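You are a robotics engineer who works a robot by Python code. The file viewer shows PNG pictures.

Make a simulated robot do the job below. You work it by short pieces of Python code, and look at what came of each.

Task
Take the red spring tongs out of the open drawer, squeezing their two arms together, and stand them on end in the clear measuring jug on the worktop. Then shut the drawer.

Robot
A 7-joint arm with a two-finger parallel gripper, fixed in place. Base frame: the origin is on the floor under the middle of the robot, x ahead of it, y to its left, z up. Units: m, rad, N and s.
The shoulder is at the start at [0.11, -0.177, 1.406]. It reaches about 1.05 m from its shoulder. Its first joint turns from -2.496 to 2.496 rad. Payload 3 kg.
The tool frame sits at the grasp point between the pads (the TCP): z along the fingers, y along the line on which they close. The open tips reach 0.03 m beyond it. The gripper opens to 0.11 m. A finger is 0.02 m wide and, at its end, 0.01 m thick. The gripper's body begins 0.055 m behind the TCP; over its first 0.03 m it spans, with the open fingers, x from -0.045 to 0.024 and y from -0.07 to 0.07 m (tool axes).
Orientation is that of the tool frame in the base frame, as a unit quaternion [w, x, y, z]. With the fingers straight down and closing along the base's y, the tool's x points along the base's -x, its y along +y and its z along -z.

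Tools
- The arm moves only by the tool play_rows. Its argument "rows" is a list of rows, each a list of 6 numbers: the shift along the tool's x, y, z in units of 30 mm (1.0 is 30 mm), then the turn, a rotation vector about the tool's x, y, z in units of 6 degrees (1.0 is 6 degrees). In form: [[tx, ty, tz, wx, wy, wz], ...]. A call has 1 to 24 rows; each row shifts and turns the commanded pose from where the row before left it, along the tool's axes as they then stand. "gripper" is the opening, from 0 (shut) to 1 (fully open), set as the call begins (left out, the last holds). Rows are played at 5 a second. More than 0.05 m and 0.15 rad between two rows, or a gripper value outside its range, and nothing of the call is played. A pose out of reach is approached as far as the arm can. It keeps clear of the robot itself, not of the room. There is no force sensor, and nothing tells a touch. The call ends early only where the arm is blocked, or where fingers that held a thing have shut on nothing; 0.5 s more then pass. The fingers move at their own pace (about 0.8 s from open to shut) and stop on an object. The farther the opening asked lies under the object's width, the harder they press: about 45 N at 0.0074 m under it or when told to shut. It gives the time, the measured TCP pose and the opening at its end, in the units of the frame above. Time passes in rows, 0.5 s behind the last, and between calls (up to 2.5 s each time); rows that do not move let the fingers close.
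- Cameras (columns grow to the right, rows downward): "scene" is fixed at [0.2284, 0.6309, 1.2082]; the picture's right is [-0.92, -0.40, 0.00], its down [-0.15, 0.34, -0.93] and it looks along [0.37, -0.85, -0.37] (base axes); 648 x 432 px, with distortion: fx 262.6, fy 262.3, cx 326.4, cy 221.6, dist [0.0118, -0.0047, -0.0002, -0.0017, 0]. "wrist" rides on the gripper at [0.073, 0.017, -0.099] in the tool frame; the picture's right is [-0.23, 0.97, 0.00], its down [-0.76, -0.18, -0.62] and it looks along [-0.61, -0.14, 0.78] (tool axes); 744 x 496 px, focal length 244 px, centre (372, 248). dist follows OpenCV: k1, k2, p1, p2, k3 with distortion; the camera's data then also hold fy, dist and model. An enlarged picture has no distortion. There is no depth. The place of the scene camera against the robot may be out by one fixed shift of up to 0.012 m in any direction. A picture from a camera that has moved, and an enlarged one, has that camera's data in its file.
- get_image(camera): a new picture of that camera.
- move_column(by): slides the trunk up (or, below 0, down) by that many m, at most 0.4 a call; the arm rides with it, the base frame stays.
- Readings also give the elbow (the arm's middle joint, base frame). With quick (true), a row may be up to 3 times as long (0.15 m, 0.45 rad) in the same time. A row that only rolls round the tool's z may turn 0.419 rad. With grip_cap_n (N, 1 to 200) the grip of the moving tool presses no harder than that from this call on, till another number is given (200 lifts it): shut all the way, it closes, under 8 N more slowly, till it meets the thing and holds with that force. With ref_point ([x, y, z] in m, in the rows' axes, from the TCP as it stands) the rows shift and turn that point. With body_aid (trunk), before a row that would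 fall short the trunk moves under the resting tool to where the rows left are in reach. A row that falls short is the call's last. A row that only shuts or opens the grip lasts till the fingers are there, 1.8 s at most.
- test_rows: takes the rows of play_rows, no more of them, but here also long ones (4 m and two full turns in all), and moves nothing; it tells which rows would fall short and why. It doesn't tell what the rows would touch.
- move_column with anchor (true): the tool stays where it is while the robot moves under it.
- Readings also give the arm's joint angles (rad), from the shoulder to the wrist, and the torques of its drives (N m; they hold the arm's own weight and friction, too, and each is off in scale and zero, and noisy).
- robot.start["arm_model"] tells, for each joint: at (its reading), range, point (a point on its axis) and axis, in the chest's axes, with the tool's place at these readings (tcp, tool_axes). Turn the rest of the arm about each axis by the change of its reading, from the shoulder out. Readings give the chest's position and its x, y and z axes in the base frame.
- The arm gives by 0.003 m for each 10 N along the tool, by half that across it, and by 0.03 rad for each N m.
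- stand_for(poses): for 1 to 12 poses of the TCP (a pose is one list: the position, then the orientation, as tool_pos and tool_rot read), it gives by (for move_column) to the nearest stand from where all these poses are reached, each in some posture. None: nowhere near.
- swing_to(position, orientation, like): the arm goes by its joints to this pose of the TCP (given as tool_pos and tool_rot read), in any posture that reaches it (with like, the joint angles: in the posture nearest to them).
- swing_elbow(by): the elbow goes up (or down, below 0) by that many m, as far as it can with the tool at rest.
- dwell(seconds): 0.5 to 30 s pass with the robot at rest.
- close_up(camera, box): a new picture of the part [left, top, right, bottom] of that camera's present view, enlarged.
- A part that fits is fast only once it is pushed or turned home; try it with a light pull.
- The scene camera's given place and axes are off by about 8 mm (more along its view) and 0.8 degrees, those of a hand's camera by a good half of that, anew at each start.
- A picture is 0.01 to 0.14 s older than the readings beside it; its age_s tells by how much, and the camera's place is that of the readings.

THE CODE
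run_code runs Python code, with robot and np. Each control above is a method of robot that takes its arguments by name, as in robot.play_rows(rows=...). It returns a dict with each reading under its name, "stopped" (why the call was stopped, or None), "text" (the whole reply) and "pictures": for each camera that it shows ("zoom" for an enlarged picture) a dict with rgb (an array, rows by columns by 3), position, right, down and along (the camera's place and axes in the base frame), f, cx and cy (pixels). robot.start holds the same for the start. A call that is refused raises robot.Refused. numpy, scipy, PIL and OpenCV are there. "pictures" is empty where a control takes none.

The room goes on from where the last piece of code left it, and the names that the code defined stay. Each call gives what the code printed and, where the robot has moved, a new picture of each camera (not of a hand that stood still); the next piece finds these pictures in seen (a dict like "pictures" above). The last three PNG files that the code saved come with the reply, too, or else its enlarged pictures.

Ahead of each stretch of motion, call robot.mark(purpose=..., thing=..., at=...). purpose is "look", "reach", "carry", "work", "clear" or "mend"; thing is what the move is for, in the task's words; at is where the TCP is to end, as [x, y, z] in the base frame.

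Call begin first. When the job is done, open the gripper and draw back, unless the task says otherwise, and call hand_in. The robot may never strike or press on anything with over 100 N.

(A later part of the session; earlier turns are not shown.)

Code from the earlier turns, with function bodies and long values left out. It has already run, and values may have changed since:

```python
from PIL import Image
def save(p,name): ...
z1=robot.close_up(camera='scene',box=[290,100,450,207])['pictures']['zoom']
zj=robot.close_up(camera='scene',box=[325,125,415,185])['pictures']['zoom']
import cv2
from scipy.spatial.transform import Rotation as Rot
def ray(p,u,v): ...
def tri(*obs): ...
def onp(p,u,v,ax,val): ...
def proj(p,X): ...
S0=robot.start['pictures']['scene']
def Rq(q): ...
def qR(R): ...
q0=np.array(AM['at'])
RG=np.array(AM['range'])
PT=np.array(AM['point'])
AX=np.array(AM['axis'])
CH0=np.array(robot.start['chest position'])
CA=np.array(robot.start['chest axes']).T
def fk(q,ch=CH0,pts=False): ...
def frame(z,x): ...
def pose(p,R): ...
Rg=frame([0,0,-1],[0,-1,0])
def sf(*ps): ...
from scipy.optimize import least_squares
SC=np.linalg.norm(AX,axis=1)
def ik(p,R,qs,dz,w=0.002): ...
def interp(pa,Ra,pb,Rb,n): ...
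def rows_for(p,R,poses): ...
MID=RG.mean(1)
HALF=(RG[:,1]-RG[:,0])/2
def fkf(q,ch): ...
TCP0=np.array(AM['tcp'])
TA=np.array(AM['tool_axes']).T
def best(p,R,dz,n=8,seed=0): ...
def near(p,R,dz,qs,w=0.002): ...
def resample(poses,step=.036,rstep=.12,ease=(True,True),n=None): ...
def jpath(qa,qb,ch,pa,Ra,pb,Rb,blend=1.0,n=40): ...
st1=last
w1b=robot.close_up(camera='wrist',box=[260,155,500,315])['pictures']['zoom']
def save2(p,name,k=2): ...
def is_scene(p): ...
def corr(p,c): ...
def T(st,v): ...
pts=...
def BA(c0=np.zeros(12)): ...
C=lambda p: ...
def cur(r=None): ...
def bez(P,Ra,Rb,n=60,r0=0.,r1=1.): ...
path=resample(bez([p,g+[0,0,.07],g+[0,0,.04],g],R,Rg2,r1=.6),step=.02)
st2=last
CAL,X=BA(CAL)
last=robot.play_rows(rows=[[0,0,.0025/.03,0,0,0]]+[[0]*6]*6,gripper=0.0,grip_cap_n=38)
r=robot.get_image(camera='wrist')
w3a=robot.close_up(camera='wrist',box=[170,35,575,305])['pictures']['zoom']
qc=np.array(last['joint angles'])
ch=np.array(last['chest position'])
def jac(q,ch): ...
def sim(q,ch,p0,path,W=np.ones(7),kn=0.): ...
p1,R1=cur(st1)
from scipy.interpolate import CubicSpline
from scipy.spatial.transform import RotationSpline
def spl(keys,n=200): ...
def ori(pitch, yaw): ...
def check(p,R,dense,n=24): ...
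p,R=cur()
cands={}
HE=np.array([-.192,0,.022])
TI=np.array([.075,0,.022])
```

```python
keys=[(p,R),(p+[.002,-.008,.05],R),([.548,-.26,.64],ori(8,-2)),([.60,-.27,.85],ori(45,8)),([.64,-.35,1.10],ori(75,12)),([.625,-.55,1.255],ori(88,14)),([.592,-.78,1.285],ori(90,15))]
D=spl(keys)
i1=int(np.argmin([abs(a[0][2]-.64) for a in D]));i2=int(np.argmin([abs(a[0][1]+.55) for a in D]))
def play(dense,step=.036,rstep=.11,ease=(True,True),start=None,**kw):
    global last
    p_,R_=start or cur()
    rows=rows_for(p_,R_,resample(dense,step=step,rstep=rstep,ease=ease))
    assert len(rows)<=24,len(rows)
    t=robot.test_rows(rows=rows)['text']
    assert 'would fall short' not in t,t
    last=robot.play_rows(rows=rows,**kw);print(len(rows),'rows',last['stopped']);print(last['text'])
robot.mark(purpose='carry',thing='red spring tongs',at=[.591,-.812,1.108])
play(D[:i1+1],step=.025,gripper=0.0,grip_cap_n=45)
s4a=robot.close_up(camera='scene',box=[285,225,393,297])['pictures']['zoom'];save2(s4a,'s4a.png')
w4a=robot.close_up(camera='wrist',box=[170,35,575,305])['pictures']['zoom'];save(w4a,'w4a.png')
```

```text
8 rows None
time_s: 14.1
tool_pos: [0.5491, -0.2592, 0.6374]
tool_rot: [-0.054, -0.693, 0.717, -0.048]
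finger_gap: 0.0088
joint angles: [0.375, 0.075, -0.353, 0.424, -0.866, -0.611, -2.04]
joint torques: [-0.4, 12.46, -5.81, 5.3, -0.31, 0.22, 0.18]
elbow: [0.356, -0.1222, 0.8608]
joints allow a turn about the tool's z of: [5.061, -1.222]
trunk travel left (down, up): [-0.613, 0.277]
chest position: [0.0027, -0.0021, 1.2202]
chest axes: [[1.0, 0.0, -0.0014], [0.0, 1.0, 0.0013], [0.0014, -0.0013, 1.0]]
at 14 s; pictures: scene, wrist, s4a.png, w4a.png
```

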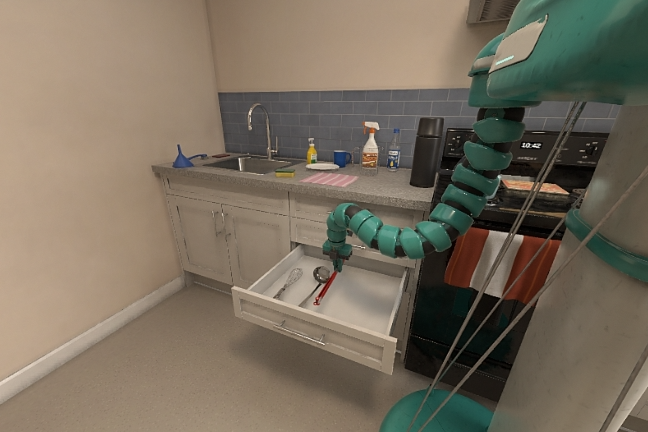

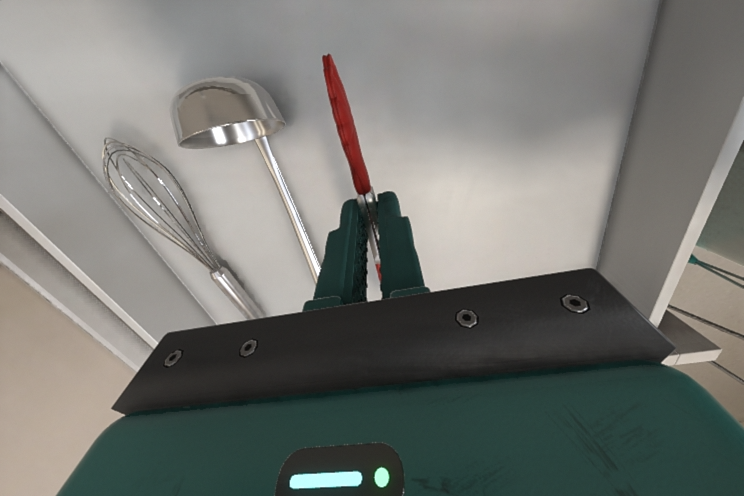

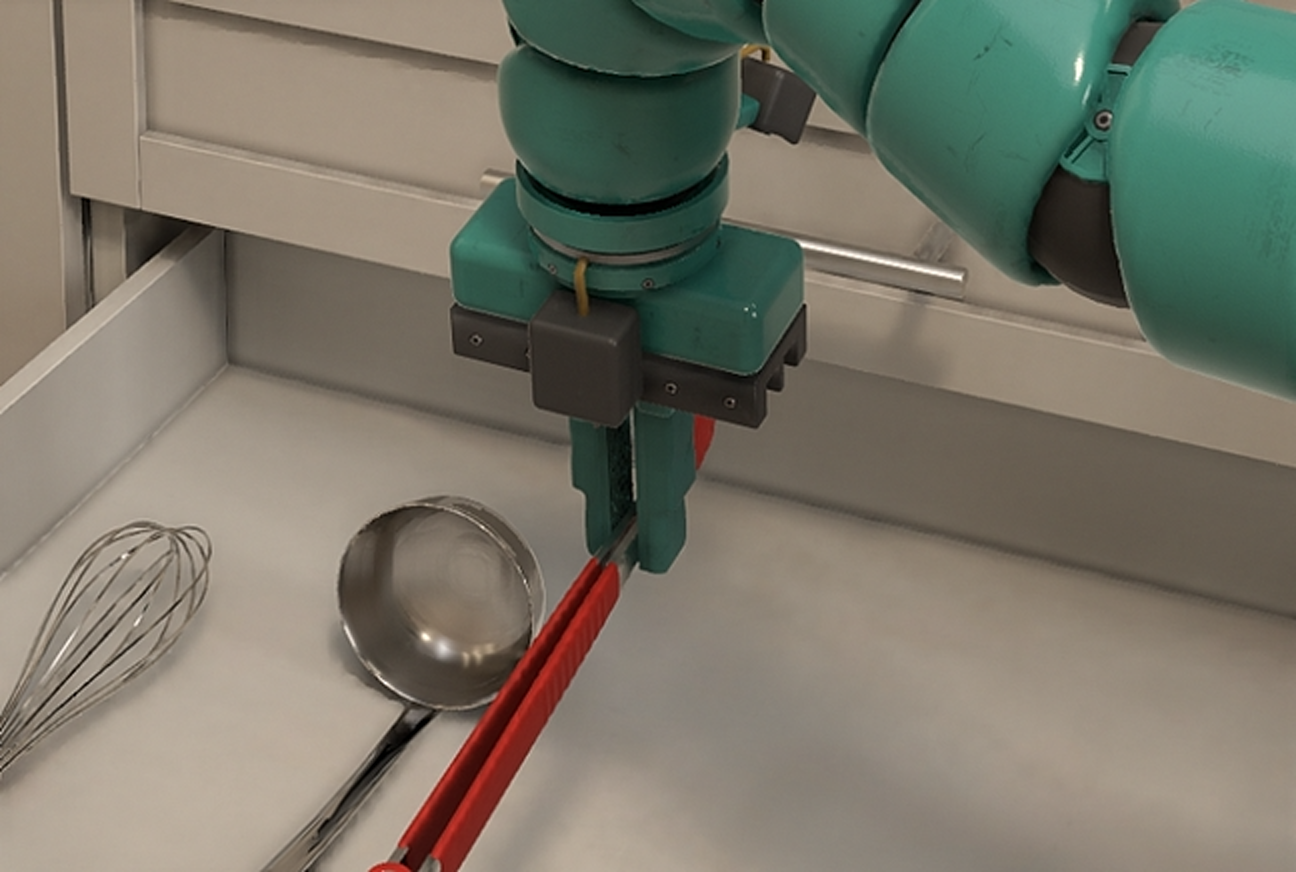

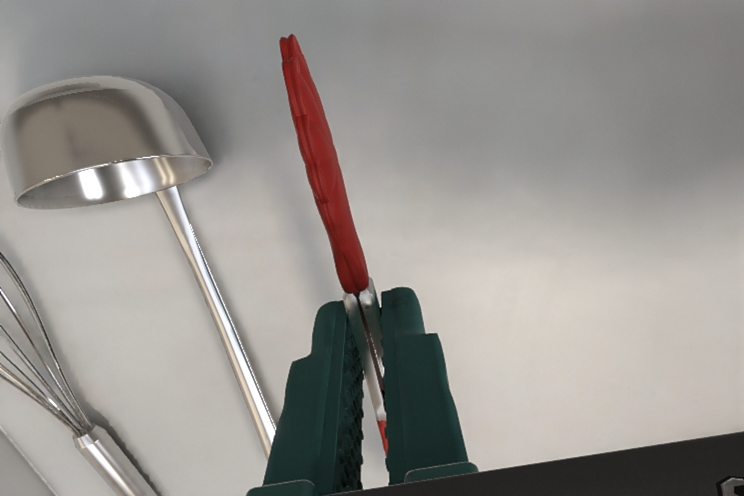

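```python
W4=seen['wrist'];S4=seen['scene'];st4=last
play(D[i1:i2+1],step=.04)
s5a=robot.close_up(camera='scene',box=[290,85,440,185])['pictures']['zoom'];save2(s5a,'s5a.png')
w5a=robot.close_up(camera='wrist',box=[330,140,570,300])['pictures']['zoom'];save2(w5a,'w5a.png')
```

```text
22 rows None
time_s: 19.5
tool_pos: [0.622, -0.555, 1.254]
tool_rot: [0.425, 0.567, -0.447, 0.546]
finger_gap: 0.0088
joint angles: [0.49, 0.333, -0.346, 0.442, -1.524, -0.414, -2.906]
joint torques: [-0.41, 18.02, -0.74, 3.71, -0.74, 2.16, 0.23]
elbow: [0.4938, -0.2252, 1.0833]
joints allow a turn about the tool's z of: [5.934, -0.175]
trunk travel left (down, up): [-0.613, 0.277]
chest position: [0.0019, -0.0019, 1.2218]
chest axes: [[1.0, -0.0001, -0.002], [0.0001, 1.0, 0.002], [0.002, -0.002, 1.0]]
at 20 s; pictures: scene, wrist, s5a.png, w5a.png
```

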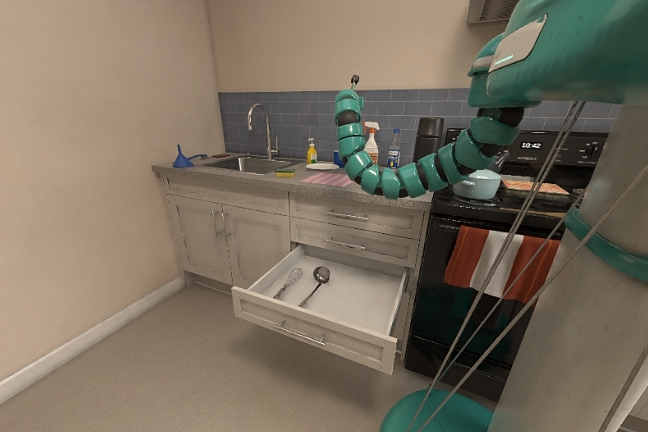

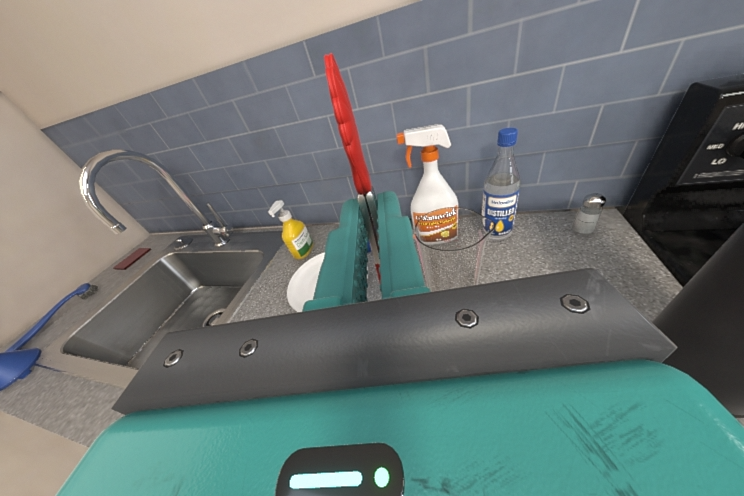

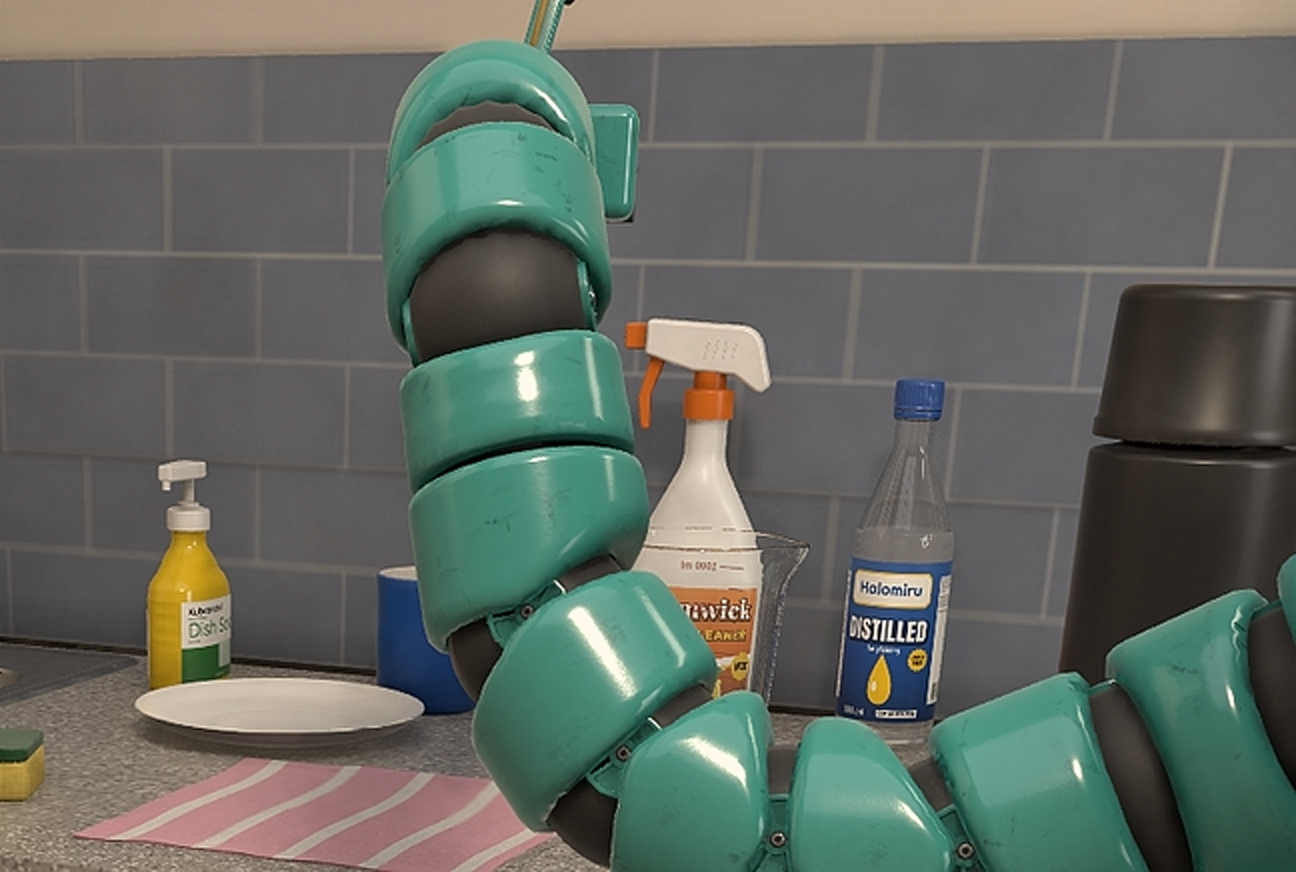

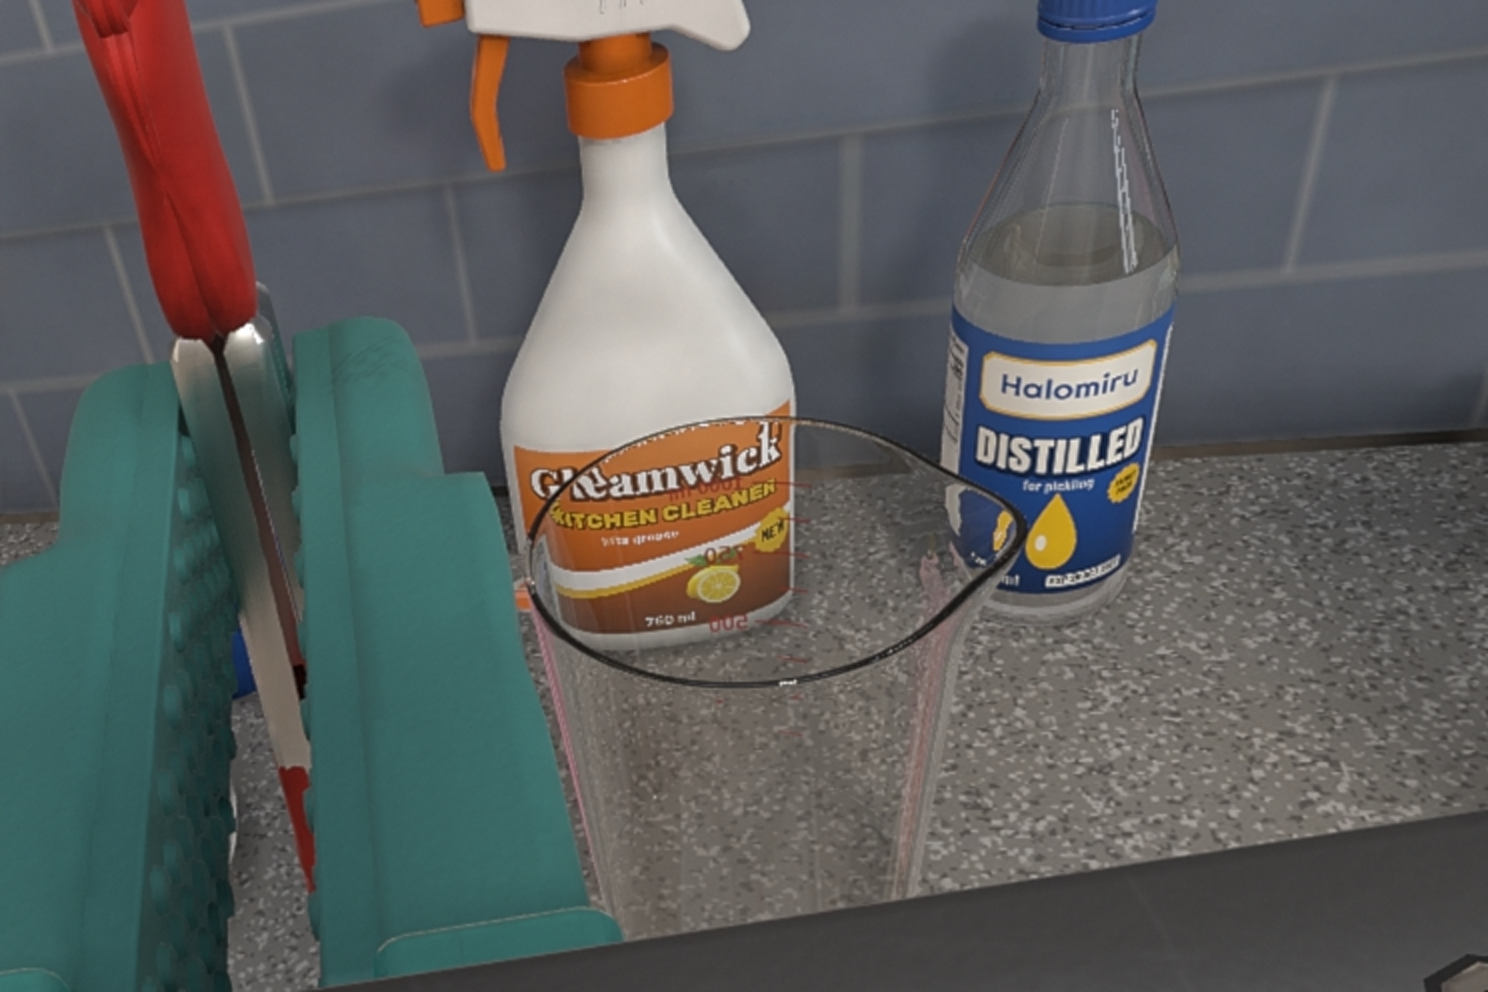

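```python
W5=seen['wrist'];S5=seen['scene'];st5=last
pts.update(spout=[(zj,422,166),(w5a,513,263)],trig=[(zj,286,69),(w5a,248.5,85)],H=[(zj,465,200),(w5a,501,194)],drop=[(zj,483,257),(w5a,528.5,247)],back=[(zj,383,38),(w5a,367.5,25)],
  soap=[(s5a,84,236),(W5,272,211)])
pts.pop('soap')
CAL,X=BA(CAL)
for n in ['spout','trig','H','drop','back','c1','c2','c3','h','fo','fi','h2']: print(n,*X[n])
zr=X['spout'][0][2]
rim=[(530,570),(545,510),(600,460),(680,426),(760,418),(840,428),(560,632),(620,666),(700,683),(790,683),(860,664)]
P=np.array([onp(C(w5a),a/2,b/2,2,zr) for a,b in rim])[:,:2]
s=least_squares(lambda x:np.linalg.norm(P-x[:2],axis=1)-x[2],[.6,-.82,.055]);JC=s.x;print('rim',JC,zr,s.fun)
im=cv2.resize(np.asarray(zj['rgb']).astype('uint8'),None,fx=2,fy=2,interpolation=cv2.INTER_CUBIC)
for z,r_ in((zr,JC[2]),(.912,.049)):
    for a in np.linspace(0,6.283,30):
        cv2.circle(im,tuple(int(v) for v in 2*proj(C(zj),[JC[0]+r_*np.cos(a),JC[1]+r_*np.sin(a),z])),1,(0,255,0),-1)
Image.fromarray(im).save('jug.png')
im=cv2.resize(np.asarray(s4a['rgb']).astype('uint8'),None,fx=2,fy=2,interpolation=cv2.INTER_CUBIC)
im=np.vstack([im,np.zeros((120,im.shape[1],3),'uint8')])
for v in([-.182,0,.008],[-.182,0,.022],[-.182,0,.036],[-.028,0,.018],[-.01,-.0044,.03],[-.01,.0044,.03]):
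    uv=2*proj(C(s4a),T(st4,v));print(v,uv);cv2.circle(im,tuple(int(a) for a in uv),3,(0,255,0),-1)
Image.fromarray(im).save('hold.png')
d=np.hstack([W4['rgb'][40:310,290:440],W5['rgb'][40:310,290:440]]);Image.fromarray(cv2.resize(d,None,fx=3,fy=3)).save('cmp.png')
```

```text
cal [ 0.0097 -0.0113 -0.0035 -0.0103  0.0049 -0.0162 -0.0003  0.0002  0.0063  0.0016  0.003   0.0013] rms 0.6183210942148614 max 2.3547179837269003
spout [ 0.5209 -0.8222  1.0539] [0.0011 0.0042 0.0031]
trig [ 0.6685 -0.958   1.1079] [0.0021 0.0104 0.0045]
H [ 0.5099 -0.9468  1.0153] [0.0013 0.006  0.0039]
drop [ 0.4899 -0.9436  0.9723] [0.0014 0.0055 0.0039]
back [ 0.5918 -0.9634  1.1346] [0.0012 0.0097 0.0039]
c1 [ 0.8483 -0.4734  0.9098] [0.0022 0.0044 0.0033]
c2 [ 0.6094 -0.477   0.9105] [0.0011 0.0033 0.0027]
c3 [ 0.8532 -0.7129  0.9093] [0.0029 0.009  0.005 ]
h [0.6767 0.0263 0.506 ] [0.0013 0.0013 0.0027]
fo [ 0.8987 -0.013   0.5748] [0.0018 0.0014 0.0029]
fi [ 0.8984 -0.0292  0.5749] [0.0018 0.0014 0.0029]
h2 [ 0.6772 -0.4268  0.6501] [0.0012 0.0028 0.0037]
rim [ 0.5921 -0.822   0.0591] 1.0538817381494796 [-0.0008 -0.0004 -0.0001  0.0014  0.0002 -0.001   0.0005  0.0002 -0.0003  0.0005 -0.0001]
[-0.182, 0, 0.008] [390.9004 853.628 ]
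[-0.182, 0, 0.022] [394.0039 886.8555]
[-0.182, 0, 0.036] [397.063  919.6083]
[-0.028, 0, 0.018] [598.1984 567.3593]
[-0.01, -0.0044, 0.03] [608.8456 559.028 ]
[-0.01, 0.0044, 0.03] [631.9119 565.3323]
at 20 s; pictures: jug.png, hold.png, cmp.png
```

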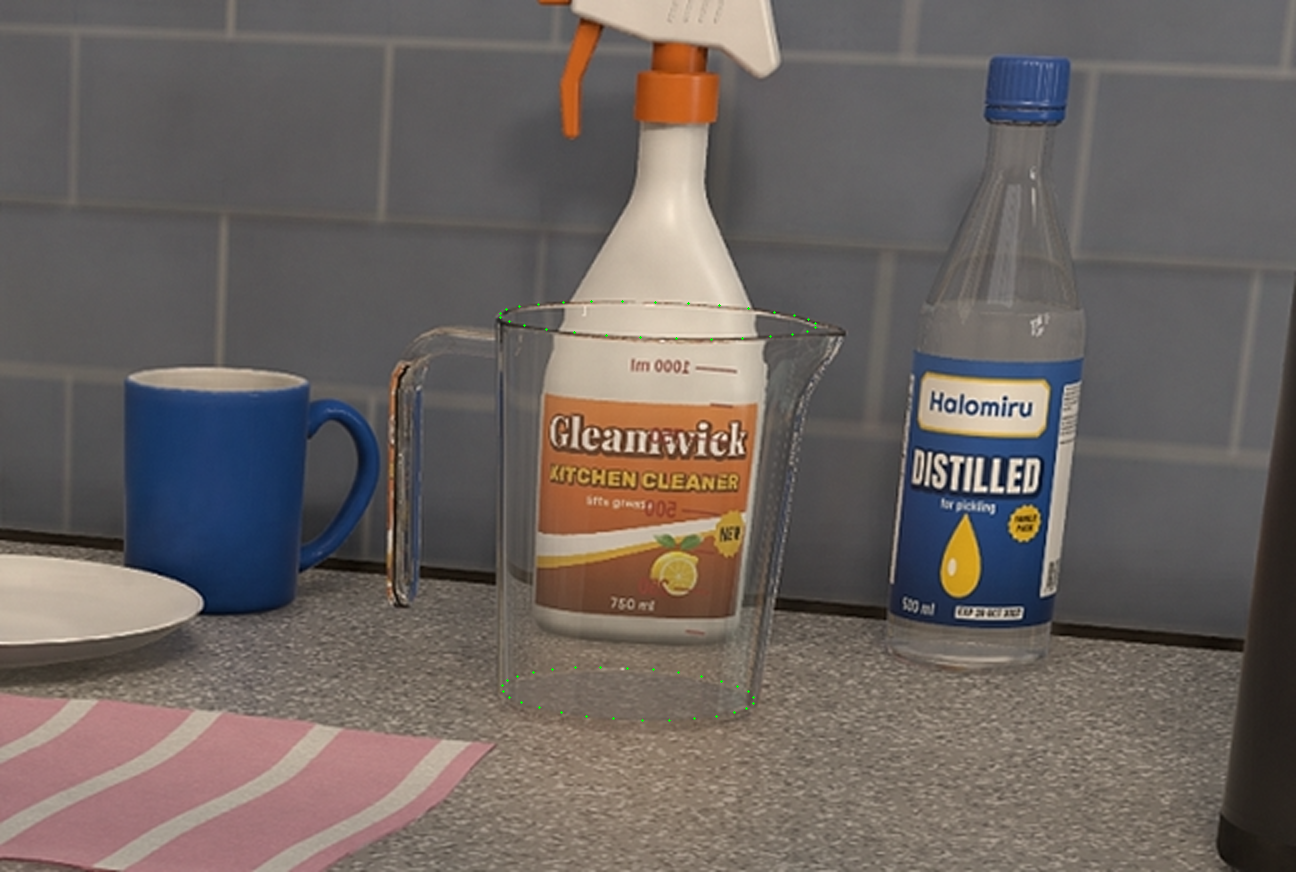

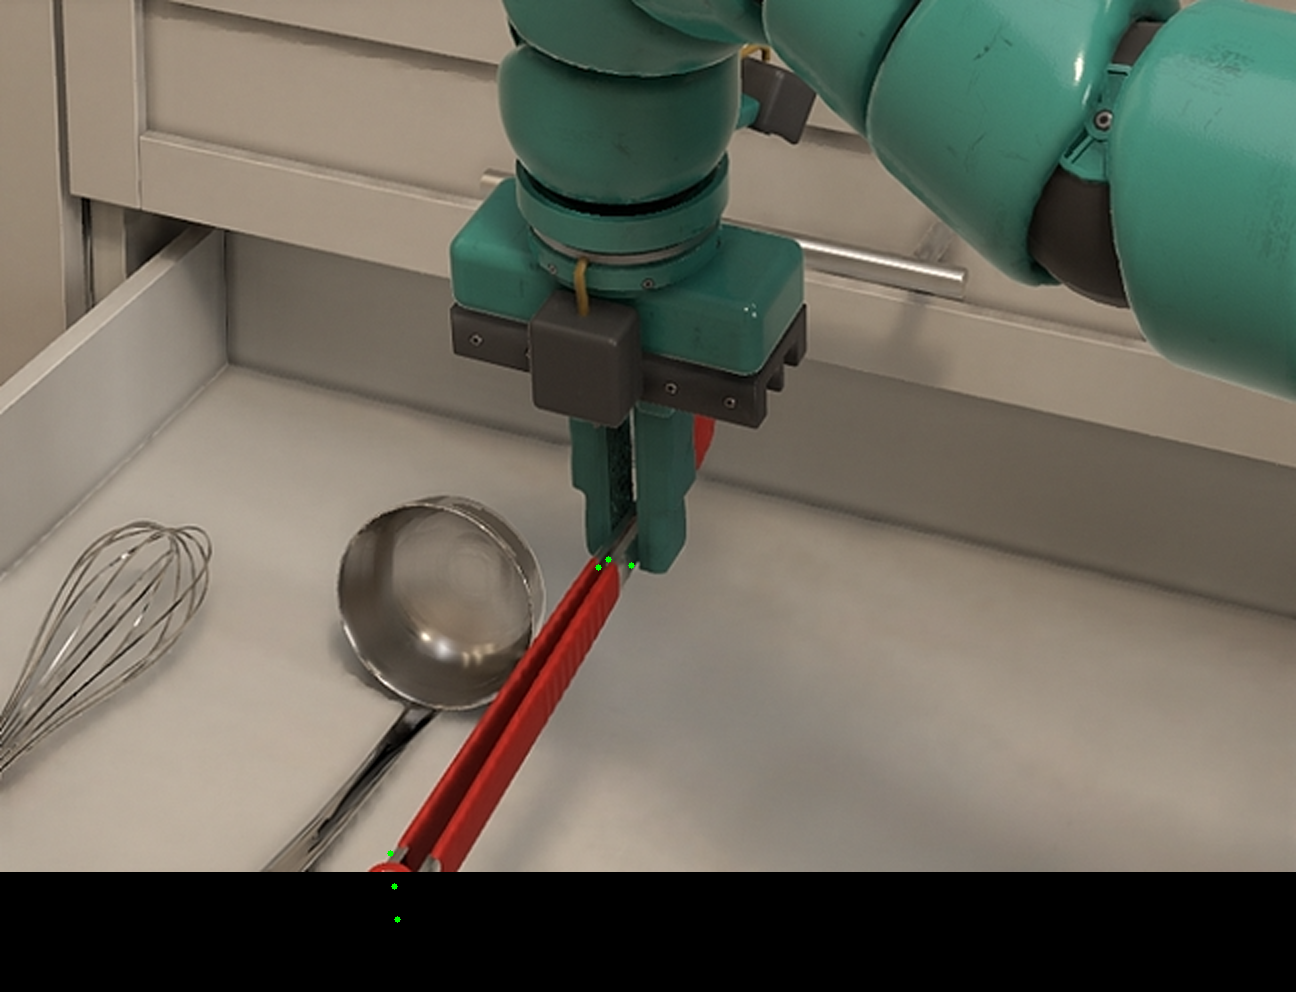

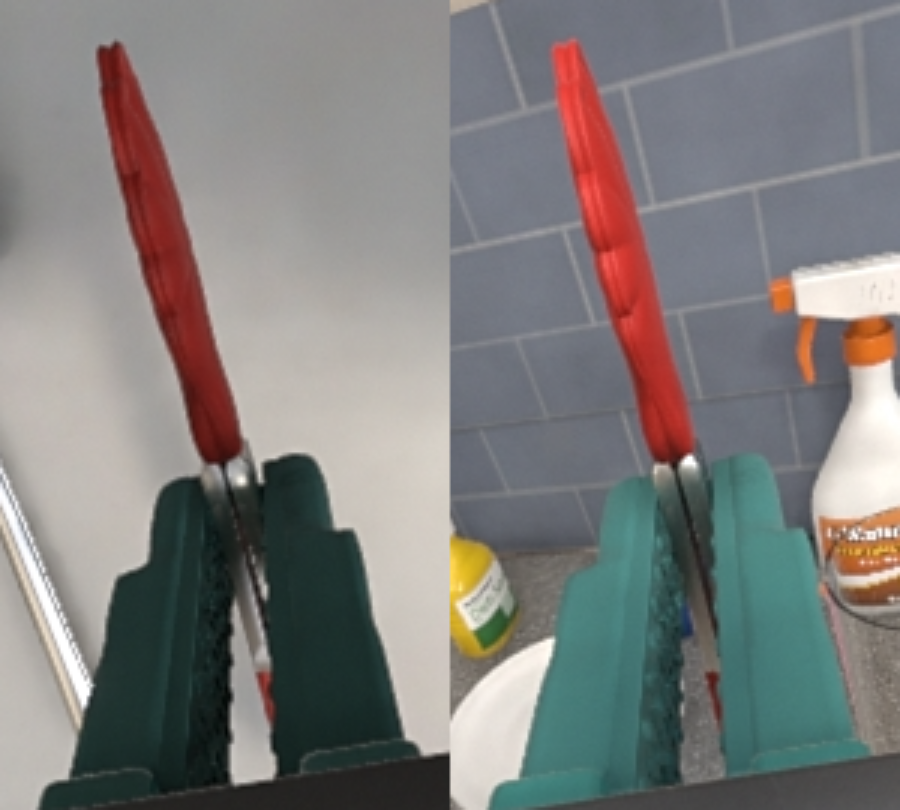

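```python
print('hinge in drawer',onp(C(w1b),461,368,2,.475),onp(C(w1b),468,415,2,.497))
PIN=np.array([-.184,0,.026])
p,R=cur();qc=np.array(last['joint angles']);ch=np.array(last['chest position'])
def place_path(yaw,zend):
    dv=np.array([np.sin(np.radians(yaw)),-np.cos(np.radians(yaw)),0]);J=np.array([JC[0],JC[1],0])
    h0=p+R@PIN
    Ra=ori(84,yaw);Re=ori(76,yaw)
    a=bez([h0,h0*.5+J*.5+[0,0,1.125-h0[2]*.5],J-dv*.012+[0,0,1.125],J-dv*.002+[0,0,1.115],J+[0,0,1.065]],R,Ra)
    b=bez([J+[0,0,1.065],J+dv*.006+[0,0,zend]],Ra,Re)
    return [(h-Rr@PIN,Rr) for h,Rr in a],[(h-Rr@PIN,Rr) for h,Rr in b]
for yaw in(5,15):
    A,B=place_path(yaw,.922)
    print(yaw,check(p,R,A+B[1:]))
    ps=resample(A+B[1:],step=.04,ease=(False,False))
    eo=np.array(last['elbow'])-fk(qc,ch,True)[2][3]
    for (pt,Rt),(qq,e) in zip(ps,sim(qc,ch,p,ps)):
        P=fk(qq,ch,True)[2]
        print(pt.round(3),'pin',(pt+Rt@PIN).round(3),qq.round(2),round(e,3),P[2].round(2),P[3].round(2))
print(eo)
```

```text
hinge in drawer [ 0.5393 -0.0587  0.475 ] [ 0.5398 -0.0519  0.497 ]
5 every row is in reach
[ 0.617 -0.589  1.268] pin [ 0.623 -0.606  1.083] [ 0.57  0.34 -0.36  0.44 -1.47 -0.41 -2.94] 0.0 [ 0.3  -0.27  1.09] [ 0.54 -0.23  1.01]
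[ 0.612 -0.624  1.28 ] pin [ 0.617 -0.641  1.095] [ 0.65  0.36 -0.36  0.43 -1.41 -0.42 -2.95] 0.0 [ 0.29 -0.29  1.09] [ 0.54 -0.26  1.02]
[ 0.608 -0.66   1.289] pin [ 0.612 -0.676  1.104] [ 0.72  0.37 -0.35  0.41 -1.35 -0.42 -2.93] 0.0 [ 0.28 -0.3   1.1 ] [ 0.54 -0.3   1.03]
[ 0.603 -0.696  1.296] pin [ 0.607 -0.711  1.111] [ 0.78  0.38 -0.34  0.39 -1.29 -0.42 -2.89] 0.0 [ 0.28 -0.32  1.1 ] [ 0.53 -0.34  1.04]
[ 0.598 -0.733  1.3  ] pin [ 0.602 -0.747  1.115] [ 0.82  0.4  -0.31  0.36 -1.23 -0.42 -2.82] 0.0 [ 0.27 -0.32  1.11] [ 0.52 -0.37  1.05]
[ 0.594 -0.77   1.3  ] pin [ 0.597 -0.781  1.114] [ 0.84  0.41 -0.27  0.33 -1.18 -0.42 -2.71] 0.0 [ 0.27 -0.33  1.11] [ 0.52 -0.4   1.06]
[ 0.592 -0.804  1.287] pin [ 0.593 -0.812  1.101] [ 0.82  0.43 -0.2   0.28 -1.15 -0.41 -2.55] 0.0 [ 0.28 -0.33  1.12] [ 0.51 -0.43  1.07]
[ 0.592 -0.815  1.252] pin [ 0.592 -0.822  1.066] [ 0.77  0.42 -0.15  0.25 -1.16 -0.39 -2.42] 0.0 [ 0.28 -0.32  1.11] [ 0.51 -0.43  1.06]
[ 0.592 -0.821  1.215] pin [ 0.592 -0.824  1.029] [ 0.75  0.41 -0.12  0.23 -1.16 -0.37 -2.31] 0.0 [ 0.29 -0.31  1.11] [ 0.51 -0.43  1.04]
[ 0.593 -0.831  1.179] pin [ 0.592 -0.825  0.994] [ 0.73  0.41 -0.09  0.18 -1.15 -0.35 -2.17] 0.0 [ 0.29 -0.31  1.11] [ 0.5  -0.44  1.05]
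[ 0.594 -0.842  1.144] pin [ 0.592 -0.826  0.958] [ 0.81  0.45 -0.15  0.04 -1.41 -0.32 -1.64] 0.001 [ 0.28 -0.33  1.12] [ 0.5  -0.45  1.08]
[ 0.594 -0.847  1.107] pin [ 0.593 -0.828  0.922] [ 0.57  0.45  0.04  0.01 -1.37 -0.27 -1.49] 0.056 [ 0.31 -0.28  1.12] [ 0.52 -0.44  1.09]
15 every row is in reach
[ 0.617 -0.589  1.268] pin [ 0.622 -0.606  1.083] [ 0.57  0.34 -0.36  0.44 -1.47 -0.41 -2.94] 0.0 [ 0.3  -0.27  1.09] [ 0.54 -0.23  1.01]
[ 0.612 -0.624  1.28 ] pin [ 0.617 -0.641  1.095] [ 0.66  0.36 -0.37  0.43 -1.41 -0.42 -2.96] 0.0 [ 0.29 -0.29  1.09] [ 0.54 -0.26  1.02]
[ 0.607 -0.66   1.289] pin [ 0.612 -0.676  1.104] [ 0.74  0.37 -0.37  0.42 -1.34 -0.42 -2.97] 0.0 [ 0.28 -0.31  1.1 ] [ 0.53 -0.3   1.03]
[ 0.602 -0.696  1.296] pin [ 0.606 -0.711  1.111] [ 0.82  0.38 -0.37  0.4  -1.27 -0.42 -2.95] 0.0 [ 0.27 -0.32  1.1 ] [ 0.52 -0.34  1.04]
[ 0.597 -0.733  1.3  ] pin [ 0.601 -0.746  1.115] [ 0.89  0.39 -0.36  0.38 -1.19 -0.42 -2.92] 0.0 [ 0.26 -0.34  1.1 ] [ 0.51 -0.37  1.05]
[ 0.593 -0.77   1.3  ] pin [ 0.596 -0.781  1.114] [ 0.96  0.4  -0.35  0.35 -1.11 -0.41 -2.87] 0.0 [ 0.25 -0.35  1.11] [ 0.5  -0.41  1.05]
[ 0.59  -0.804  1.287] pin [ 0.592 -0.812  1.101] [ 1.    0.41 -0.32  0.33 -1.03 -0.4  -2.8 ] 0.0 [ 0.25 -0.35  1.11] [ 0.49 -0.44  1.06]
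[ 0.59  -0.816  1.252] pin [ 0.592 -0.822  1.066] [ 0.99  0.39 -0.29  0.31 -1.02 -0.37 -2.74] 0.0 [ 0.25 -0.35  1.1 ] [ 0.48 -0.44  1.04]
[ 0.592 -0.821  1.215] pin [ 0.592 -0.823  1.03 ] [ 0.96  0.38 -0.26  0.3  -1.01 -0.36 -2.67] 0.0 [ 0.25 -0.34  1.1 ] [ 0.48 -0.44  1.02]
[ 0.594 -0.831  1.18 ] pin [ 0.593 -0.825  0.994] [ 0.94  0.38 -0.23  0.27 -0.98 -0.35 -2.58] 0.0 [ 0.25 -0.34  1.1 ] [ 0.47 -0.45  1.02]
[ 0.597 -0.841  1.144] pin [ 0.593 -0.826  0.958] [ 0.91  0.38 -0.18  0.24 -0.96 -0.33 -2.47] 0.0 [ 0.26 -0.34  1.1 ] [ 0.47 -0.46  1.02]
[ 0.599 -0.846  1.107] pin [ 0.594 -0.828  0.922] [ 0.8   0.39 -0.09  0.18 -0.97 -0.29 -2.28] 0.0 [ 0.28 -0.32  1.1 ] [ 0.48 -0.46  1.02]
[-0.0448 -0.0298  0.0903]
at 20 s; pictures: scene, wrist
```

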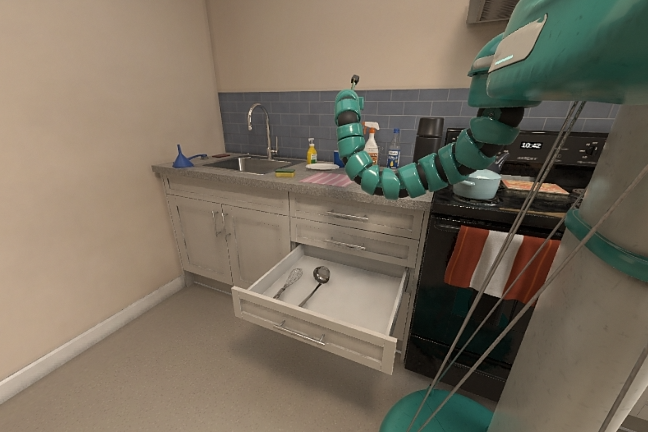

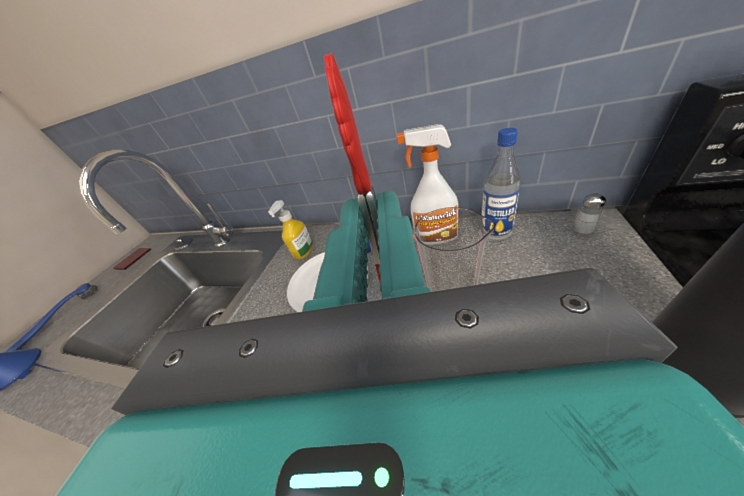

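```python
NS=[1,3,2,4,1,3,1];UA=AX/SC[:,None]
def rod(v): return cv2.Rodrigues(np.array(v,float))[0]
# all pivots at q0, walking back from each group's last pivot
dirs={}
d=np.array([0,0,-1.]);PIV=[(0,PT[0])]
for i in range(1,7):
    ds=[]
    for k in range(NS[i]):
        if i not in(4,6): d=rod(UA[i]*q0[i])@d if np.cross(UA[i],d)@np.ones(3)!=0 else d
        ds.append(d.copy())
    Lk=.0652 if i<5 else .06
    pv=[PT[i]]
    for k in range(NS[i]-2,-1,-1): pv.insert(0,pv[0]-Lk*ds[k])
    PIV+=[(i,a) for a in pv]
print(np.linalg.norm(np.diff(np.array([a for _,a in PIV]),axis=0),axis=1),d)
def fk(q,ch=CH0,pts=False):
    R=np.eye(3);t=np.zeros(3);P=[];Rs=[rod(UA[i]*(q[i]-q0[i])) for i in range(7)]
    for i,a in PIV:
        if pts:P.append(ch+CA@(R@a+t))
        t=t+R@(a-Rs[i]@a);R=R@Rs[i]
    p=ch+CA@(R@TCP0+t);Rt=CA@R@TA
    return (p,Rt,np.array(P)) if pts else (p,Rt)
fkf=lambda q,ch:fk(q,ch)
for s_ in(st1,st2,st4,st5):
    a,b,P=fk(s_['joint angles'],np.array(s_['chest position']),True);print(a-s_['tool_pos'],P[9]-s_['elbow'])
print('edge',onp(C(z1),100,345,2,.91),onp(C(z1),500,405,2,.91),'thermos',onp(C(z1),485,340,2,.91),onp(C(z1),583,346,2,.91))
def boxd(P,lo,hi): return np.linalg.norm(np.maximum(0,np.maximum(np.array(lo)-P,P-np.array(hi))),axis=1).min()
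def clear(P): return dict(top=round(boxd(P,[.25,-1.1,.87],[2,-.43,.91])-.055,3),stove=round(boxd(P,[-.5,-1.1,0],[.26,-.36,.92])-.055,3),pot=round(boxd(P,[-.1,-.7,.9],[.22,-.43,1.03])-.055,3),thermos=round(boxd(P,[.3,-.65,.9],[.3,-.65,1.25])-.11,3),cab=round(boxd(P,[.25,-1.1,0],[2,-.42,.87])-.055,3))
ps=resample(D[i1:i2+1],step=.04,rstep=.11)
for W in(np.ones(7),np.sqrt(SC),SC): print(sim(st4['joint angles'],ch,cur(st4)[0],ps,W)[-1],st5['joint angles'])
for yaw in(5,15):
    A,B=place_path(yaw,.922)
    ps=resample(A+B[1:],step=.05,ease=(False,False))
    for (pt,Rt),(qq,e) in zip(ps,sim(qc,ch,p,ps)):
        P=fk(qq,ch,True)[2]
        print(pt.round(3),qq.round(2),round(e,3),P[P[:,2].argmin()].round(2),{k:float(v) for k,v in clear(P).items()})
```

```text
[0.0846 0.0652 0.0652 0.0651 0.0652 0.0649 0.0652 0.0652 0.0652 0.0652 0.0648 0.06   0.06   0.06  ] [ 0.0016 -0.0031 -1.    ]
[-0.0015  0.0008  0.0009] [ 0.0009 -0.0006 -0.0018]
[-0.0014  0.0016 -0.0001] [0.0014 0.0021 0.0015]
[-0.0035  0.0014 -0.0011] [ 0.0008  0.0019 -0.0006]
[-0.003   0.0016 -0.0019] [-0.001  -0.001   0.0012]
edge [ 0.7467 -0.447   0.91  ] [ 0.3003 -0.4199  0.91  ] thermos [ 0.3484 -0.6812  0.91  ] [ 0.2395 -0.706   0.91  ]
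(array([ 0.2004,  0.3319,  0.0308,  0.4654, -1.0741, -0.4993, -2.8765]), np.float64(6.635276141973256e-06)) [0.49, 0.333, -0.346, 0.442, -1.524, -0.414, -2.906]
(array([ 0.2688,  0.3348, -0.0669,  0.4623, -1.193 , -0.4767, -2.9057]), np.float64(6.635681276174655e-06)) [0.49, 0.333, -0.346, 0.442, -1.524, -0.414, -2.906]
(array([ 0.3274,  0.3362, -0.1471,  0.4581, -1.2898, -0.4577, -2.9191]), np.float64(6.63608236281908e-06)) [0.49, 0.333, -0.346, 0.442, -1.524, -0.414, -2.906]
[ 0.616 -0.601  1.272] [ 0.62  0.35 -0.35  0.42 -1.43 -0.42 -2.92] 0.0 [ 0.32 -0.25  1.03] {'top': 0.158, 'stove': 0.109, 'pot': 0.122, 'thermos': 0.226, 'cab': 0.175}
[ 0.609 -0.648  1.286] [ 0.74  0.38 -0.35  0.4  -1.33 -0.42 -2.9 ] 0.0 [ 0.32 -0.28  1.04] {'top': 0.138, 'stove': 0.099, 'pot': 0.099, 'thermos': 0.2, 'cab': 0.161}
[ 0.603 -0.696  1.296] [ 0.84  0.4  -0.33  0.37 -1.23 -0.42 -2.84] 0.0 [ 0.31 -0.32  1.05] {'top': 0.124, 'stove': 0.096, 'pot': 0.08, 'thermos': 0.18, 'cab': 0.154}
[ 0.597 -0.745  1.301] [ 0.92  0.43 -0.3   0.32 -1.13 -0.42 -2.75] 0.0 [ 0.3  -0.34  1.07] {'top': 0.124, 'stove': 0.104, 'pot': 0.066, 'thermos': 0.169, 'cab': 0.159}
[ 0.592 -0.794  1.294] [ 0.96  0.46 -0.25  0.27 -1.07 -0.41 -2.63] 0.0 [ 0.3  -0.37  1.09] {'top': 0.135, 'stove': 0.119, 'pot': 0.062, 'thermos': 0.139, 'cab': 0.172}
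[ 0.592 -0.815  1.252] [ 0.94  0.45 -0.21  0.25 -1.08 -0.4  -2.53] 0.0 [ 0.3  -0.37  1.08] {'top': 0.123, 'stove': 0.111, 'pot': 0.058, 'thermos': 0.132, 'cab': 0.161}
[ 0.592 -0.824  1.203] [ 0.93  0.43 -0.2   0.25 -1.08 -0.38 -2.49] 0.0 [ 0.35 -0.4   1.07] {'top': 0.104, 'stove': 0.095, 'pot': 0.051, 'thermos': 0.129, 'cab': 0.142}
[ 0.594 -0.838  1.156] [ 0.95  0.42 -0.19  0.23 -1.04 -0.38 -2.44] 0.0 [ 0.34 -0.4   1.06] {'top': 0.097, 'stove': 0.09, 'pot': 0.045, 'thermos': 0.119, 'cab': 0.135}
[ 0.594 -0.847  1.107] [ 0.94  0.41 -0.17  0.22 -1.03 -0.36 -2.37] 0.0 [ 0.34 -0.4   1.05] {'top': 0.085, 'stove': 0.081, 'pot': 0.041, 'thermos': 0.113, 'cab': 0.122}
[ 0.615 -0.601  1.272] [ 0.62  0.35 -0.35  0.42 -1.43 -0.42 -2.92] 0.0 [ 0.32 -0.25  1.03] {'top': 0.158, 'stove': 0.109, 'pot': 0.122, 'thermos': 0.225, 'cab': 0.175}
[ 0.609 -0.648  1.286] [ 0.75  0.37 -0.36  0.4  -1.32 -0.42 -2.92] 0.0 [ 0.32 -0.28  1.04] {'top': 0.137, 'stove': 0.098, 'pot': 0.098, 'thermos': 0.197, 'cab': 0.16}
[ 0.602 -0.696  1.296] [ 0.87  0.4  -0.35  0.37 -1.2  -0.42 -2.89] 0.0 [ 0.31 -0.32  1.05] {'top': 0.122, 'stove': 0.092, 'pot': 0.077, 'thermos': 0.174, 'cab': 0.152}
[ 0.595 -0.745  1.301] [ 0.98  0.42 -0.34  0.34 -1.07 -0.41 -2.84] 0.0 [ 0.3  -0.35  1.07] {'top': 0.118, 'stove': 0.096, 'pot': 0.06, 'thermos': 0.158, 'cab': 0.153}
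[ 0.59  -0.794  1.294] [ 1.07  0.44 -0.31  0.3  -0.95 -0.4  -2.78] 0.0 [ 0.28 -0.37  1.08] {'top': 0.123, 'stove': 0.106, 'pot': 0.042, 'thermos': 0.123, 'cab': 0.16}
[ 0.59  -0.816  1.252] [ 1.09  0.42 -0.29  0.29 -0.92 -0.37 -2.74] 0.0 [ 0.27 -0.37  1.07] {'top': 0.106, 'stove': 0.093, 'pot': 0.032, 'thermos': 0.108, 'cab': 0.145}
[ 0.593 -0.824  1.203] [ 1.08  0.4  -0.28  0.29 -0.92 -0.36 -2.71] 0.0 [ 0.33 -0.4   1.05] {'top': 0.088, 'stove': 0.077, 'pot': 0.028, 'thermos': 0.105, 'cab': 0.126}
[ 0.596 -0.838  1.156] [ 1.09  0.4  -0.27  0.26 -0.89 -0.35 -2.66] 0.0 [ 0.32 -0.4   1.04] {'top': 0.081, 'stove': 0.073, 'pot': 0.023, 'thermos': 0.096, 'cab': 0.119}
[ 0.599 -0.846  1.107] [ 1.09  0.38 -0.25  0.25 -0.89 -0.33 -2.61] 0.0 [ 0.32 -0.4   1.03] {'top': 0.069, 'stove': 0.064, 'pot': 0.021, 'thermos': 0.092, 'cab': 0.107}
at 20 s; pictures: none, as the robot has not moved
```

```python
c0=C(S0)
print('pot',onp(c0,474,200,2,.92),onp(c0,453,193,2,.92),onp(c0,496,196,2,.92),'top',onp(c0,478,164,1,-.55))
print('dish',onp(c0,502,209,2,.92),onp(c0,563,214,2,.92),'top',onp(c0,505,190,1,-.46))
print('stove front',onp(c0,440,205,2,.92),onp(c0,500,212,2,.92),'towel',onp(c0,470,227,1,-.37))
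Image.fromarray(cv2.resize(np.asarray(S0['rgb'])[100:260,390:630].astype('uint8'),None,fx=4,fy=4,interpolation=cv2.INTER_CUBIC)).save('stove.png')
def fixj(p_,R_,ch,qs,j,val):
    def f(q):
        pp,RR=fk(q,ch);return np.r_[pp-p_,.3*cv2.Rodrigues(RR@R_.T)[0].ravel(),.1*(q[j]-val)]
    s=least_squares(f,np.clip(qs,RG[:,0]+1e-3,RG[:,1]-1e-3),bounds=(RG[:,0],RG[:,1]),max_nfev=200,diff_step=1e-4);return s.x,np.linalg.norm(s.fun)
for yaw in(0,5,15):
    pe,Re=place_path(yaw,.922)[1][-1]
    for j3 in(0,-.2,-.35,-.5):
        qq,e=fixj(pe,Re,ch,np.array([.94,.41,-.17,.22,-1.03,-.36,-2.37]),2,j3);P=fk(qq,ch,True)[2]
        print(yaw,qq.round(2),round(e,3),P[4:8].round(2).tolist(),{k:float(v) for k,v in clear(P).items()})
```

```text
pot [ 0.0852 -0.4894  0.92  ] [ 0.1587 -0.5594  0.92  ] [-0.0009 -0.592   0.92  ] top [ 0.0939 -0.55    1.0472]
dish [ 0.0029 -0.4158  0.92  ] [-0.1776 -0.45    0.92  ] top [ 0.0011 -0.46    0.9777]
stove front [ 0.2026 -0.3644  0.92  ] [ 0.0142 -0.3766  0.92  ] towel [ 0.0917 -0.37    0.8523]
0 [ 0.7   0.43 -0.    0.19 -0.98 -0.37 -2.27] 0.0 [[0.22, -0.27, 1.1], [0.26, -0.31, 1.08], [0.31, -0.35, 1.07], [0.36, -0.39, 1.06]] {'top': 0.101, 'stove': 0.101, 'pot': 0.074, 'thermos': 0.13, 'cab': 0.138}
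0 [ 0.97  0.44 -0.2   0.17 -1.15 -0.38 -2.2 ] 0.0 [[0.19, -0.29, 1.1], [0.23, -0.34, 1.09], [0.29, -0.37, 1.07], [0.34, -0.41, 1.07]] {'top': 0.105, 'stove': 0.101, 'pot': 0.045, 'thermos': 0.118, 'cab': 0.144}
0 [ 1.19  0.47 -0.35  0.11 -1.26 -0.39 -2.04] 0.0 [[0.16, -0.31, 1.11], [0.21, -0.36, 1.1], [0.26, -0.39, 1.1], [0.32, -0.42, 1.09]] {'top': 0.129, 'stove': 0.12, 'pot': 0.032, 'thermos': 0.101, 'cab': 0.169}
0 [ 1.38  0.58 -0.47 -0.03 -1.17 -0.37 -1.66] 0.004 [[0.14, -0.33, 1.15], [0.18, -0.38, 1.16], [0.24, -0.41, 1.17], [0.3, -0.44, 1.18]] {'top': 0.174, 'stove': 0.18, 'pot': 0.087, 'thermos': 0.081, 'cab': 0.214}
5 [ 0.72  0.41 -0.    0.22 -0.87 -0.36 -2.4 ] 0.0 [[0.21, -0.27, 1.1], [0.26, -0.31, 1.07], [0.3, -0.35, 1.05], [0.35, -0.39, 1.05]] {'top': 0.087, 'stove': 0.086, 'pot': 0.064, 'thermos': 0.119, 'cab': 0.123}
5 [ 0.98  0.42 -0.2   0.2  -1.06 -0.36 -2.34] 0.0 [[0.18, -0.29, 1.1], [0.23, -0.33, 1.08], [0.28, -0.37, 1.06], [0.34, -0.4, 1.05]] {'top': 0.09, 'stove': 0.086, 'pot': 0.038, 'thermos': 0.111, 'cab': 0.129}
5 [ 1.2   0.44 -0.35  0.16 -1.2  -0.36 -2.21] 0.0 [[0.16, -0.31, 1.1], [0.2, -0.36, 1.09], [0.26, -0.38, 1.08], [0.31, -0.42, 1.07]] {'top': 0.108, 'stove': 0.101, 'pot': 0.019, 'thermos': 0.097, 'cab': 0.147}
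5 [ 1.45  0.53 -0.5   0.02 -1.2  -0.36 -1.84] 0.0 [[0.13, -0.33, 1.14], [0.16, -0.38, 1.14], [0.22, -0.41, 1.14], [0.28, -0.44, 1.14]] {'top': 0.174, 'stove': 0.163, 'pot': 0.056, 'thermos': 0.07, 'cab': 0.214}
15 [ 0.78  0.38 -0.    0.27 -0.61 -0.34 -2.65] 0.0 [[0.2, -0.27, 1.09], [0.24, -0.31, 1.06], [0.29, -0.35, 1.04], [0.33, -0.4, 1.03]] {'top': 0.065, 'stove': 0.063, 'pot': 0.048, 'thermos': 0.095, 'cab': 0.102}
15 [ 1.02  0.39 -0.2   0.25 -0.83 -0.33 -2.62] 0.0 [[0.18, -0.29, 1.09], [0.22, -0.33, 1.06], [0.27, -0.36, 1.04], [0.32, -0.4, 1.03]] {'top': 0.069, 'stove': 0.065, 'pot': 0.027, 'thermos': 0.093, 'cab': 0.107}
15 [ 1.23  0.4  -0.35  0.21 -1.   -0.32 -2.52] 0.0 [[0.15, -0.3, 1.09], [0.19, -0.35, 1.07], [0.25, -0.38, 1.05], [0.3, -0.41, 1.05]] {'top': 0.082, 'stove': 0.076, 'pot': 0.008, 'thermos': 0.087, 'cab': 0.121}
15 [ 1.48  0.44 -0.5   0.13 -1.16 -0.31 -2.27] 0.0 [[0.12, -0.32, 1.1], [0.16, -0.37, 1.09], [0.22, -0.4, 1.08], [0.27, -0.43, 1.08]] {'top': 0.115, 'stove': 0.106, 'pot': 0.005, 'thermos': 0.066, 'cab': 0.155}
at 20 s; pictures: stove.png
```

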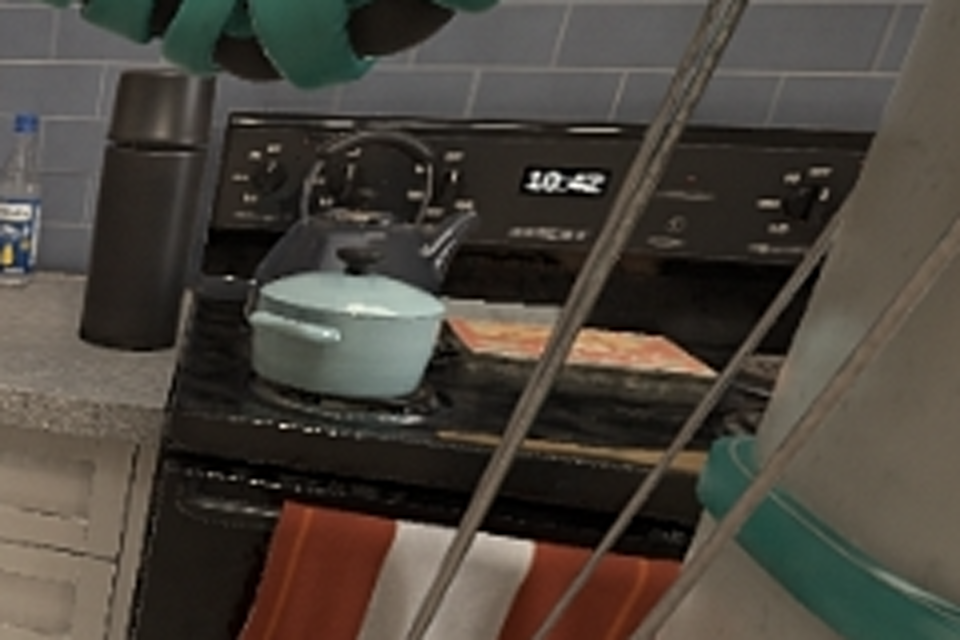

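```python
YAW=8
A,B=place_path(YAW,.922)
robot.mark(purpose='carry',thing='red spring tongs into the clear measuring jug',at=[float(a) for a in B[-1][0]])
play(A,step=.032)
s6a=robot.close_up(camera='scene',box=[295,85,445,185])['pictures']['zoom']
def over(pic,P,name,k=2):
    im=cv2.resize(np.asarray(pic['rgb']).astype('uint8'),None,fx=k,fy=k,interpolation=cv2.INTER_CUBIC)
    for v in P:
        uv=k*proj(C(pic),v);print(v,uv);cv2.circle(im,tuple(int(a) for a in uv),2,(0,255,0),-1)
    Image.fromarray(im).save(name)
over(s6a,[T(last,PIN)],'s6a.png')
```

```text
12 rows None
time_s: 22.5
tool_pos: [0.5913, -0.8163, 1.2512]
tool_rot: [0.441, 0.561, -0.484, 0.507]
finger_gap: 0.0088
joint angles: [1.002, 0.44, -0.25, 0.267, -1.049, -0.384, -2.604]
joint torques: [-0.9, 21.81, -1.9, 6.5, -1.19, 1.77, 0.07]
elbow: [0.4446, -0.4626, 1.1324]
joints allow a turn about the tool's z of: [5.585, -1.047]
trunk travel left (down, up): [-0.613, 0.277]
chest position: [0.0023, -0.0034, 1.2216]
chest axes: [[1.0, -0.0002, -0.0018], [0.0002, 1.0, 0.0031], [0.0018, -0.0031, 1.0]]
[ 0.5917 -0.8243  1.0655] [656.7313 518.334 ]
at 23 s; pictures: scene, wrist, s6a.png
```

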